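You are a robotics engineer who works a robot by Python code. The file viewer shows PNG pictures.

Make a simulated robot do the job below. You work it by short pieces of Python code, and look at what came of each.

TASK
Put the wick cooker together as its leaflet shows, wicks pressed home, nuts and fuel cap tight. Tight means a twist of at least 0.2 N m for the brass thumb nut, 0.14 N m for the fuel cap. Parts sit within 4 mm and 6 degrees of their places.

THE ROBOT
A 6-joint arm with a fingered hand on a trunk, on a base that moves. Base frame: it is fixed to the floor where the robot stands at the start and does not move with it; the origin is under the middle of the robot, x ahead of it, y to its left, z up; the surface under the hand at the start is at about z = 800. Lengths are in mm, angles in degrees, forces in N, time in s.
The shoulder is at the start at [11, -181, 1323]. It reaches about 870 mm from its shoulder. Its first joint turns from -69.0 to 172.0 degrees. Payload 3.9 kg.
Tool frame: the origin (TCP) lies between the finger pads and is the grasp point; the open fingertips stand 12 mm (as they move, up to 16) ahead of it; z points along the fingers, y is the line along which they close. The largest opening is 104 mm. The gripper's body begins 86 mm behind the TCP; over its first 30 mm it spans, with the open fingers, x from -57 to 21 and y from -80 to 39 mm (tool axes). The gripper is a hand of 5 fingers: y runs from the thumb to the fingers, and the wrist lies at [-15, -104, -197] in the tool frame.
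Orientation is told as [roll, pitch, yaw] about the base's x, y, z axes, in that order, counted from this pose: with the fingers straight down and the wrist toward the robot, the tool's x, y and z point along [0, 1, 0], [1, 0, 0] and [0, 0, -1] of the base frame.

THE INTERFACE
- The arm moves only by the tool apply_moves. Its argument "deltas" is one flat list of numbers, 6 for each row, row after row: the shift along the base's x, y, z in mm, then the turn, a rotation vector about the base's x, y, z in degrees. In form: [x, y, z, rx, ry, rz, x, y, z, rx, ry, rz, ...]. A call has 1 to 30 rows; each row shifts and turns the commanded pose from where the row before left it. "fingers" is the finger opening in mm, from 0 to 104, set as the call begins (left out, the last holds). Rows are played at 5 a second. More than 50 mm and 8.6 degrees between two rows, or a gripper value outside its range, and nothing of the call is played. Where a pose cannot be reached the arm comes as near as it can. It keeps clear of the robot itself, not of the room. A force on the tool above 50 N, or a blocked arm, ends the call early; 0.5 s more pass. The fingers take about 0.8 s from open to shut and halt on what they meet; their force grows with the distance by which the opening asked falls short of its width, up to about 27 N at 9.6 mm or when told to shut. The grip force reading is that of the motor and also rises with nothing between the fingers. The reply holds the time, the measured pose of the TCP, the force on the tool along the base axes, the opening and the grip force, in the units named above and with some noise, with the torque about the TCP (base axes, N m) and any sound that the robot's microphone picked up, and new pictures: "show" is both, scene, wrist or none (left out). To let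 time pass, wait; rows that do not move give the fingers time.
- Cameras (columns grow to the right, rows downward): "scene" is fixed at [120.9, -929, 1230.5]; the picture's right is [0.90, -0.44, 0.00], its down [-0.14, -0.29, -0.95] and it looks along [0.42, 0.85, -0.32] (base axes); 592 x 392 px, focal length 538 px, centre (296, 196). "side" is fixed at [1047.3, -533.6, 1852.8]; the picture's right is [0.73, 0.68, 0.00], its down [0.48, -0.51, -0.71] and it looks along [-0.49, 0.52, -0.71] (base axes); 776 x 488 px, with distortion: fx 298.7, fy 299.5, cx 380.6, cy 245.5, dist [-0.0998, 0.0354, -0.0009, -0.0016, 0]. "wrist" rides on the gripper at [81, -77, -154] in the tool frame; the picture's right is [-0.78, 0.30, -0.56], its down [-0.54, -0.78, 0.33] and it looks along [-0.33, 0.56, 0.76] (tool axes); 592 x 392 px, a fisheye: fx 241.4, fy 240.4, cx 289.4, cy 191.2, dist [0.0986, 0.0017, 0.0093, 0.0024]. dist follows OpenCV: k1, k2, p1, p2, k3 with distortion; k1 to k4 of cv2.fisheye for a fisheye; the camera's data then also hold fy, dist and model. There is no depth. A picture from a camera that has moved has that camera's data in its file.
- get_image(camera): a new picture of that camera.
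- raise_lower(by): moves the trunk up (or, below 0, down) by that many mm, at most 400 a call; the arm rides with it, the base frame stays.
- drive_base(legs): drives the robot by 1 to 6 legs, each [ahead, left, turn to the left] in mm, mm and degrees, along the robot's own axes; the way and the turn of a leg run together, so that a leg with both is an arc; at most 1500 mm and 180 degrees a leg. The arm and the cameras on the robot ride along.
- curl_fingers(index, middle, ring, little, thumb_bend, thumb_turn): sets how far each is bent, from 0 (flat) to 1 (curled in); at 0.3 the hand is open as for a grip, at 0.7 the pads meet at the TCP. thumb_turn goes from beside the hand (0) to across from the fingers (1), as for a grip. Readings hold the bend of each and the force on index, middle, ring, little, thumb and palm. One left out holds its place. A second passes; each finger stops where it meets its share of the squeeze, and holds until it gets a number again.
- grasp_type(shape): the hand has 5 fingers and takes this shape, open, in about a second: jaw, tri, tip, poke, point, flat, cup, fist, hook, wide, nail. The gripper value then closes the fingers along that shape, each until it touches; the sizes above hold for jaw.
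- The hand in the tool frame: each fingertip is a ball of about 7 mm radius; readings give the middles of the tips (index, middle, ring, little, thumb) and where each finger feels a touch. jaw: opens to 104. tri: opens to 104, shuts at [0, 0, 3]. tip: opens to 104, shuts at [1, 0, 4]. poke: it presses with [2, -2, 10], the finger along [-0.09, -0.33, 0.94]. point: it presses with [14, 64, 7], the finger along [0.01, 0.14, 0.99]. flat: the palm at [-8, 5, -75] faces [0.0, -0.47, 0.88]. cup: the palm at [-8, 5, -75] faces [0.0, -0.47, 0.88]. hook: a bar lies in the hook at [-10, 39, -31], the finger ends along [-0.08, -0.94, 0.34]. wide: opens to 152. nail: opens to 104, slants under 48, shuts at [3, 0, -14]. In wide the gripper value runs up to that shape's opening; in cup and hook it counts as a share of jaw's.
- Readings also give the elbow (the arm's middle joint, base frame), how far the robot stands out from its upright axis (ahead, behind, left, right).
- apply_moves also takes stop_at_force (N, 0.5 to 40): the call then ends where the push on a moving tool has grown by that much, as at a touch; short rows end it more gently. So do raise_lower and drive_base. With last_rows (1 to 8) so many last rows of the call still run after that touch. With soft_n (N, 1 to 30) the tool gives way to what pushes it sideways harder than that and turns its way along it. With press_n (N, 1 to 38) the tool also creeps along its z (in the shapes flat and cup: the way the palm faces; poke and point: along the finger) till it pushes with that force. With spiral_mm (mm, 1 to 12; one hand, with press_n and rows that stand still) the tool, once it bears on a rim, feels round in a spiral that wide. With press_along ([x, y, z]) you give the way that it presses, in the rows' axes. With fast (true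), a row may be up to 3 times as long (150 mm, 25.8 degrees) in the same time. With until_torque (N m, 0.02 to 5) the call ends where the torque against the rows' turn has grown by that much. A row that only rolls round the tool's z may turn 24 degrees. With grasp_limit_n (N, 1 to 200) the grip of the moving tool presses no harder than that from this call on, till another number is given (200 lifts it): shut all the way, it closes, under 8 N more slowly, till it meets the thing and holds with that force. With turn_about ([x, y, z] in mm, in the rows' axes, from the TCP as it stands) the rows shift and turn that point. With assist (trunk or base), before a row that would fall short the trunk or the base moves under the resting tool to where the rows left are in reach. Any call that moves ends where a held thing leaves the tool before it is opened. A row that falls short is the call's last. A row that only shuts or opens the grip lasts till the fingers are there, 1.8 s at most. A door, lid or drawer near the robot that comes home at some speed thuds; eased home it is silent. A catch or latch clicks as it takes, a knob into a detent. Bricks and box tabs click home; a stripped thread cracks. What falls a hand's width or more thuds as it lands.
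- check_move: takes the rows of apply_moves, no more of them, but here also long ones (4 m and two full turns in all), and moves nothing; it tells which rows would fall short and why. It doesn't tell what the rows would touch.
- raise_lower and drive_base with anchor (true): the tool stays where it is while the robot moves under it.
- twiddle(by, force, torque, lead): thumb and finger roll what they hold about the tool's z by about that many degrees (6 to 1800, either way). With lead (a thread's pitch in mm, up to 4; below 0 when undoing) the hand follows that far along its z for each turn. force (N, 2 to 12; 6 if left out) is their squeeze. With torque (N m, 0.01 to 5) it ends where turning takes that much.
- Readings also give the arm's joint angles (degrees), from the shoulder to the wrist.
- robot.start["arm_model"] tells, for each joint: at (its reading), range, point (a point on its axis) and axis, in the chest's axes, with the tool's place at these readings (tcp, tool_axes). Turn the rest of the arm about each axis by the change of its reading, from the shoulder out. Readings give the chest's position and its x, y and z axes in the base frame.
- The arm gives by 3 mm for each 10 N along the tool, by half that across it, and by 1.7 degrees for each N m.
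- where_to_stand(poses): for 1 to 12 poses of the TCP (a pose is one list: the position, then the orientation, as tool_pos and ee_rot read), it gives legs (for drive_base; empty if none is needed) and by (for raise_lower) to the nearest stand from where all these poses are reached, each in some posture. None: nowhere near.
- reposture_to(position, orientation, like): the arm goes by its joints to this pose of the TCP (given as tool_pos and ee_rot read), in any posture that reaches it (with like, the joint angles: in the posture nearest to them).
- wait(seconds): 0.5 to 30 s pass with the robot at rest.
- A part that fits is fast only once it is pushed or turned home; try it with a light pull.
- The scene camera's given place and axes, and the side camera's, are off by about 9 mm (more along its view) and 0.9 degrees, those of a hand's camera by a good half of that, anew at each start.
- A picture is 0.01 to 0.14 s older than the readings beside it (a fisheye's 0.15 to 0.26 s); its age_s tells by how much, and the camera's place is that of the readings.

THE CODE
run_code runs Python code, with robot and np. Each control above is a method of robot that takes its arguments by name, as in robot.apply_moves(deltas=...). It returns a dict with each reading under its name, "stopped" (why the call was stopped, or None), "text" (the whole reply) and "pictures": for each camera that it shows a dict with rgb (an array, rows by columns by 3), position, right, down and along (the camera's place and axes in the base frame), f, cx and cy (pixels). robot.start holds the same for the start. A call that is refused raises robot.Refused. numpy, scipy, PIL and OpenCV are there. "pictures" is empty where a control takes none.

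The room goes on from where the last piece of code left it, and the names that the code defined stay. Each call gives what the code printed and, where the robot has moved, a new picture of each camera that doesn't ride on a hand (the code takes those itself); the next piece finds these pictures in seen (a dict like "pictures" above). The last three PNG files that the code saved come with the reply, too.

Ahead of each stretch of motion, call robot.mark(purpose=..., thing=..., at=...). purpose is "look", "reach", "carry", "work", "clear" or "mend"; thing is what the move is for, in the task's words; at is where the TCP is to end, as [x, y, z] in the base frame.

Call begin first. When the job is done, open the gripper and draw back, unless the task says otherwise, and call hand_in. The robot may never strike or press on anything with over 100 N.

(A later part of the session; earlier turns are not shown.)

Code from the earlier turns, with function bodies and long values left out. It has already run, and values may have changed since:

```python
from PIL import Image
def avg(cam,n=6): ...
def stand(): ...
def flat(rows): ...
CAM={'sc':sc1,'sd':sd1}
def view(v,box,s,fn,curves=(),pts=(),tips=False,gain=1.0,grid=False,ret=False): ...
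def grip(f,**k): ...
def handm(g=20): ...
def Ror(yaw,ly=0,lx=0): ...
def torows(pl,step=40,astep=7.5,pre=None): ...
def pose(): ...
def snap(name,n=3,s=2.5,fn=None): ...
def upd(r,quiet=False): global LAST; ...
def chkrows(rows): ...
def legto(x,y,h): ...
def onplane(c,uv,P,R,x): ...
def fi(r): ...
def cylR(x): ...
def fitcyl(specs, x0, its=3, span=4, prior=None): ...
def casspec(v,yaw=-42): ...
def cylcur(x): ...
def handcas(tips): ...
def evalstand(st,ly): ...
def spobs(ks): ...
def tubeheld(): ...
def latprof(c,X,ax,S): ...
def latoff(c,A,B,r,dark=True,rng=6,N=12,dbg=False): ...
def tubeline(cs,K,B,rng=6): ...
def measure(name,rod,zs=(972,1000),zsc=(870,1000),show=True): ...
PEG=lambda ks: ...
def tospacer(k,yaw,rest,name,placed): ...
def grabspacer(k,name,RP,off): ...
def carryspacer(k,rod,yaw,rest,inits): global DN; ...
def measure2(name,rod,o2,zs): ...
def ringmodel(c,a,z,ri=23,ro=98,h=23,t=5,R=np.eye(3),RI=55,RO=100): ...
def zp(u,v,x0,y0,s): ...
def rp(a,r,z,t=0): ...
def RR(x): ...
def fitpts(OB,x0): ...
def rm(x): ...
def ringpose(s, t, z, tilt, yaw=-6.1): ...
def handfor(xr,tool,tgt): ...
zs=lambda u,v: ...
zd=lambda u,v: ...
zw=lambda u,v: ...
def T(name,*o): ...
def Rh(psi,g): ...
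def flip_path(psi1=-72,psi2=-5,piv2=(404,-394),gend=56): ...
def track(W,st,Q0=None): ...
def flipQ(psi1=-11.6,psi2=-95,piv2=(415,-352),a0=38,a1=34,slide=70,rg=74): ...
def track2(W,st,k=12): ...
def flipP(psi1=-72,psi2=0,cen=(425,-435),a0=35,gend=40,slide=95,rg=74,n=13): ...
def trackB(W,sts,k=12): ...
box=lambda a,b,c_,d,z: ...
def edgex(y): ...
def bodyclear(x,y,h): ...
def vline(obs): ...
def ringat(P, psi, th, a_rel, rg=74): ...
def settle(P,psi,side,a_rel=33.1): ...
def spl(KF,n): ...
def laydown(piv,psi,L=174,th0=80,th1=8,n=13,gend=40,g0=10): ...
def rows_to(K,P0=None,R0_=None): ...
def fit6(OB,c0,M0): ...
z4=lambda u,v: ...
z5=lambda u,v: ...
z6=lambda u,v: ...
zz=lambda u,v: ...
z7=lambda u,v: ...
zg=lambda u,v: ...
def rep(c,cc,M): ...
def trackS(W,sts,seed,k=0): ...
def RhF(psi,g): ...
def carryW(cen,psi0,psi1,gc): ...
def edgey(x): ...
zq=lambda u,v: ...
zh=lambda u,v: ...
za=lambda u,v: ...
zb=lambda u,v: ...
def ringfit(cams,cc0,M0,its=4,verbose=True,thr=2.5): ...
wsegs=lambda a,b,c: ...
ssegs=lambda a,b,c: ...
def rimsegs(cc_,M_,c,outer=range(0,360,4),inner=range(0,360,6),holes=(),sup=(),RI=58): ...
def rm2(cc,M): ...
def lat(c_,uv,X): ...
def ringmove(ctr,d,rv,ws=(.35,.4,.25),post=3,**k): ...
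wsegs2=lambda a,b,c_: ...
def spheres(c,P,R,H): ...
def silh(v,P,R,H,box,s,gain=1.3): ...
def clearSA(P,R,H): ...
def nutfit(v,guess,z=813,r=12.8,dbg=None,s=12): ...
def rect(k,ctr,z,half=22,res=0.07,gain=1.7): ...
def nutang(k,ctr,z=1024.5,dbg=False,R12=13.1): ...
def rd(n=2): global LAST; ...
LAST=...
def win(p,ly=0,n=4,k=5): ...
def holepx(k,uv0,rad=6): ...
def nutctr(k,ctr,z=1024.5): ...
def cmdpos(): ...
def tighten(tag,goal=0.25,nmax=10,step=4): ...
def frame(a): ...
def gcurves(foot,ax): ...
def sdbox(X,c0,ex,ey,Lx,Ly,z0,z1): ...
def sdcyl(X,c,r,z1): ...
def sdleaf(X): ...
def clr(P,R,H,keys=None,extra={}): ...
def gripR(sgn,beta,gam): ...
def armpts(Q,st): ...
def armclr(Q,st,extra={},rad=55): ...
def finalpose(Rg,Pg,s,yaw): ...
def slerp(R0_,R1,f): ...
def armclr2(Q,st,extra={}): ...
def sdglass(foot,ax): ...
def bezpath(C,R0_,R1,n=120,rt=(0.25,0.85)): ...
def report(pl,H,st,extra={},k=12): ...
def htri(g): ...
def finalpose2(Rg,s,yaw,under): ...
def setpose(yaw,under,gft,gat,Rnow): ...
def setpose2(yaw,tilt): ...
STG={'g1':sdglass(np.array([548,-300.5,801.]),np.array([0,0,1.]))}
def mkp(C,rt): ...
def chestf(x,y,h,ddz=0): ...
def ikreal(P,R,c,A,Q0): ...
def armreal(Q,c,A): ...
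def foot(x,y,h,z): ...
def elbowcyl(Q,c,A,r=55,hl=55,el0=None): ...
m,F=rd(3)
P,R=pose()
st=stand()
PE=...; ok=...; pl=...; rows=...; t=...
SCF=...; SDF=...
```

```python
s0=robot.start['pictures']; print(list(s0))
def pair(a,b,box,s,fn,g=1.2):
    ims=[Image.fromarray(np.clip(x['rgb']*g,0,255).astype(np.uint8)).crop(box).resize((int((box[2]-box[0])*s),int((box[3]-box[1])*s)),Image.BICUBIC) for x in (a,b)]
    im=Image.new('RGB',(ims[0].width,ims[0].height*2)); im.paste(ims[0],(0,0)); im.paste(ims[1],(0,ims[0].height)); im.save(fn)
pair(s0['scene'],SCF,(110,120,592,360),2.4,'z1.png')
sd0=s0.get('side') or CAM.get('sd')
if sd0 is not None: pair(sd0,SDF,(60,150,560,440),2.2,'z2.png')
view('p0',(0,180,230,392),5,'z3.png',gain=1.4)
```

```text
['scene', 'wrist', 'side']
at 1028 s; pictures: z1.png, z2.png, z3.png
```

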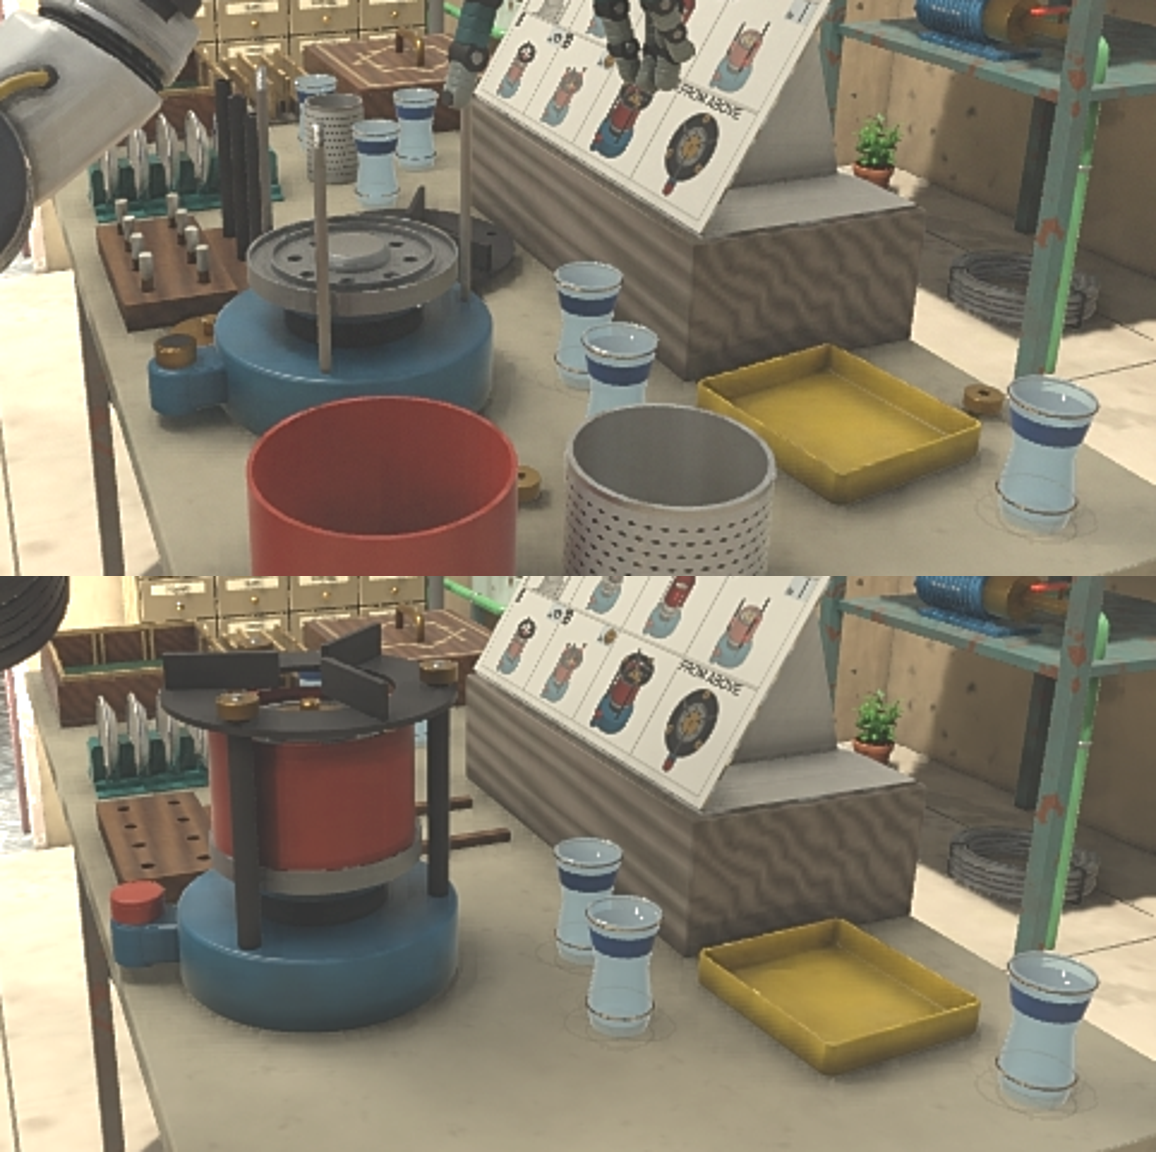

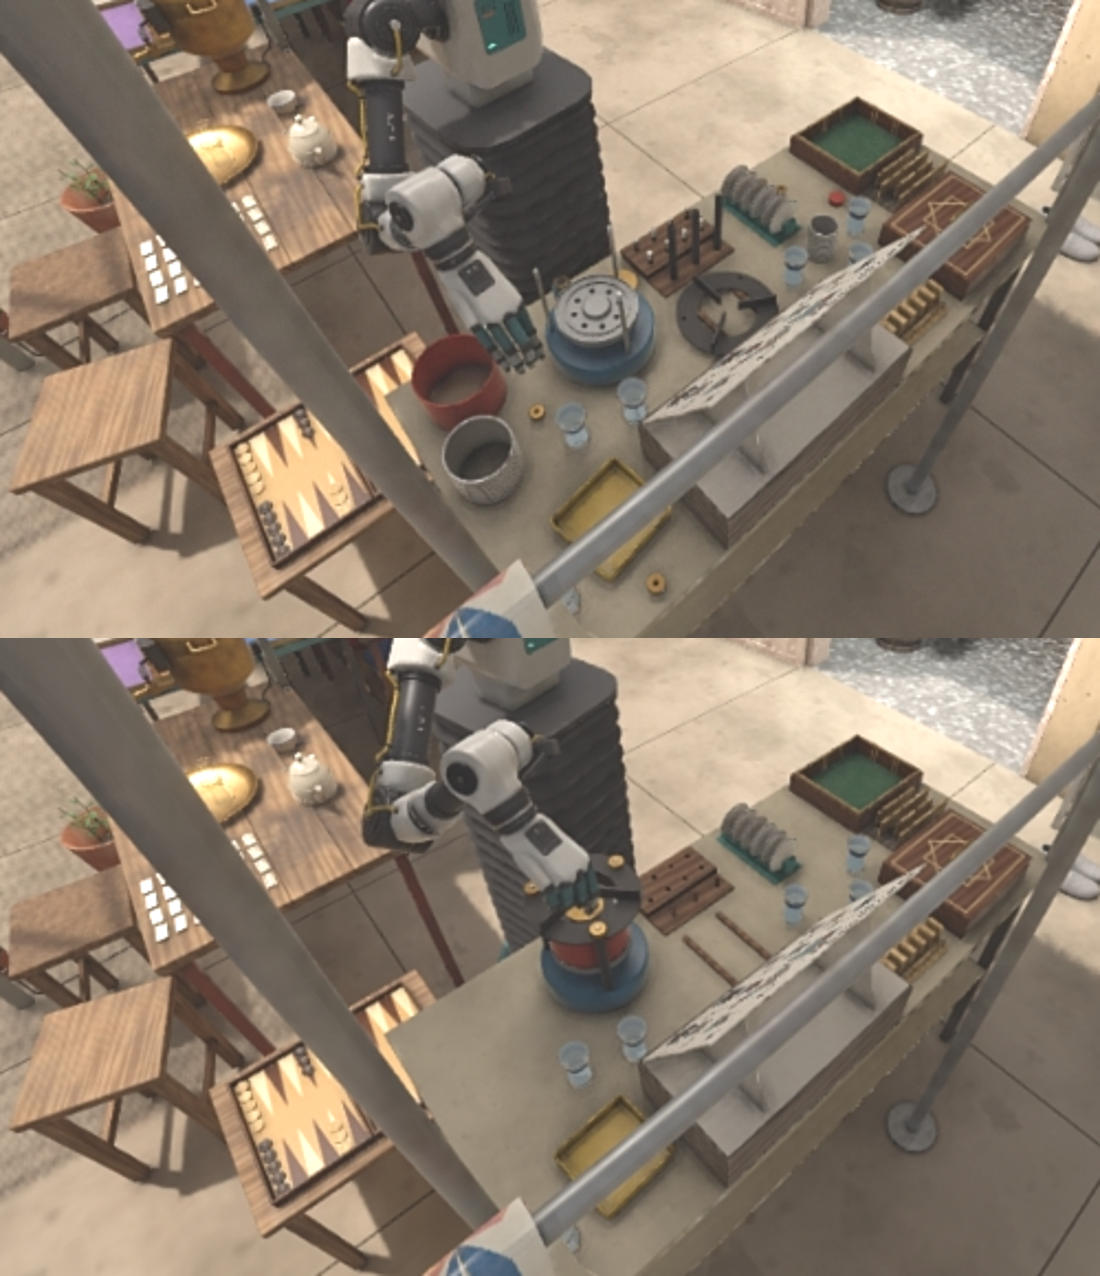

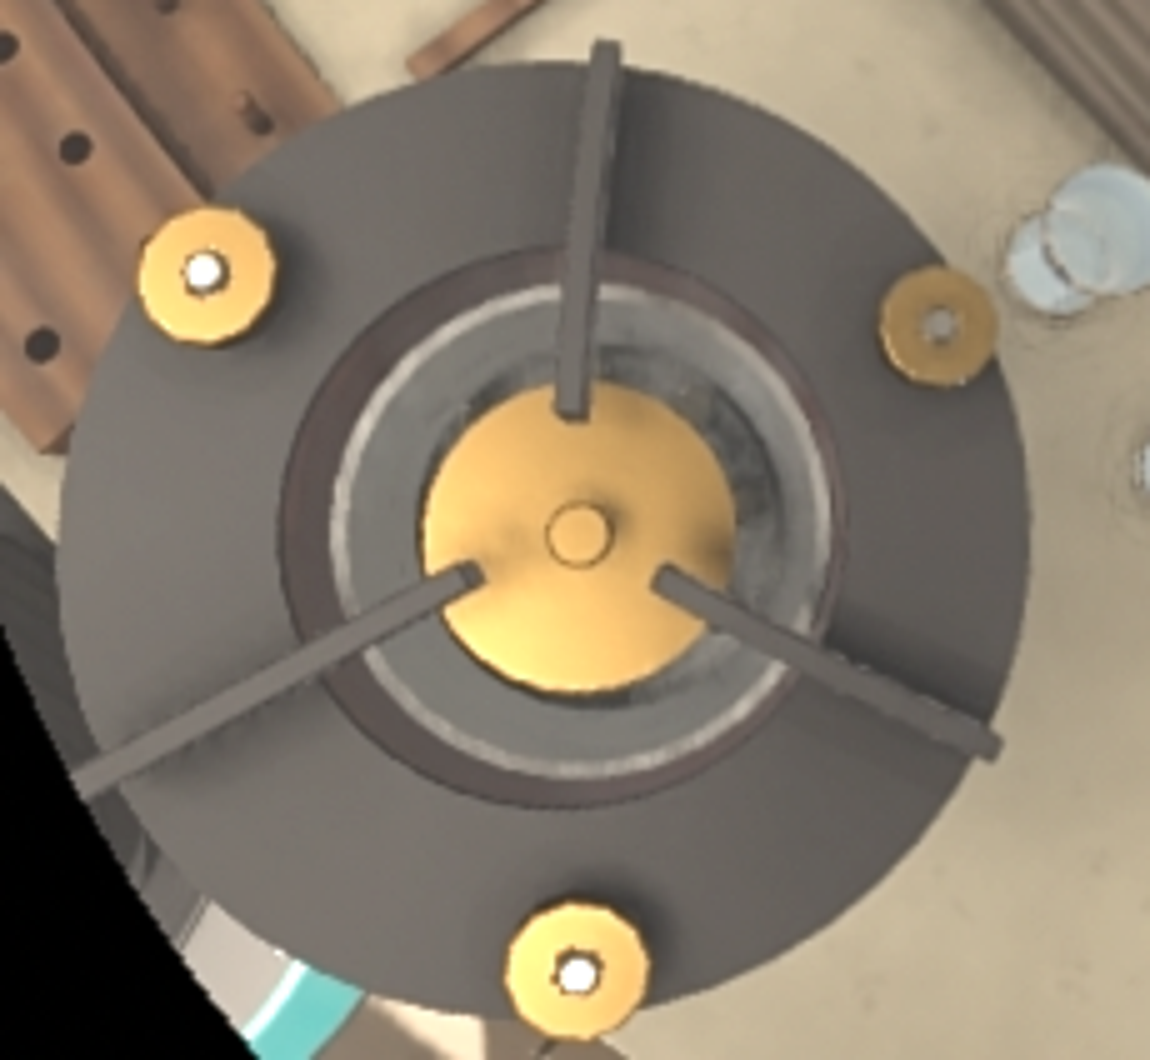

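Request:
hand_in()

```text
Handed in.
```

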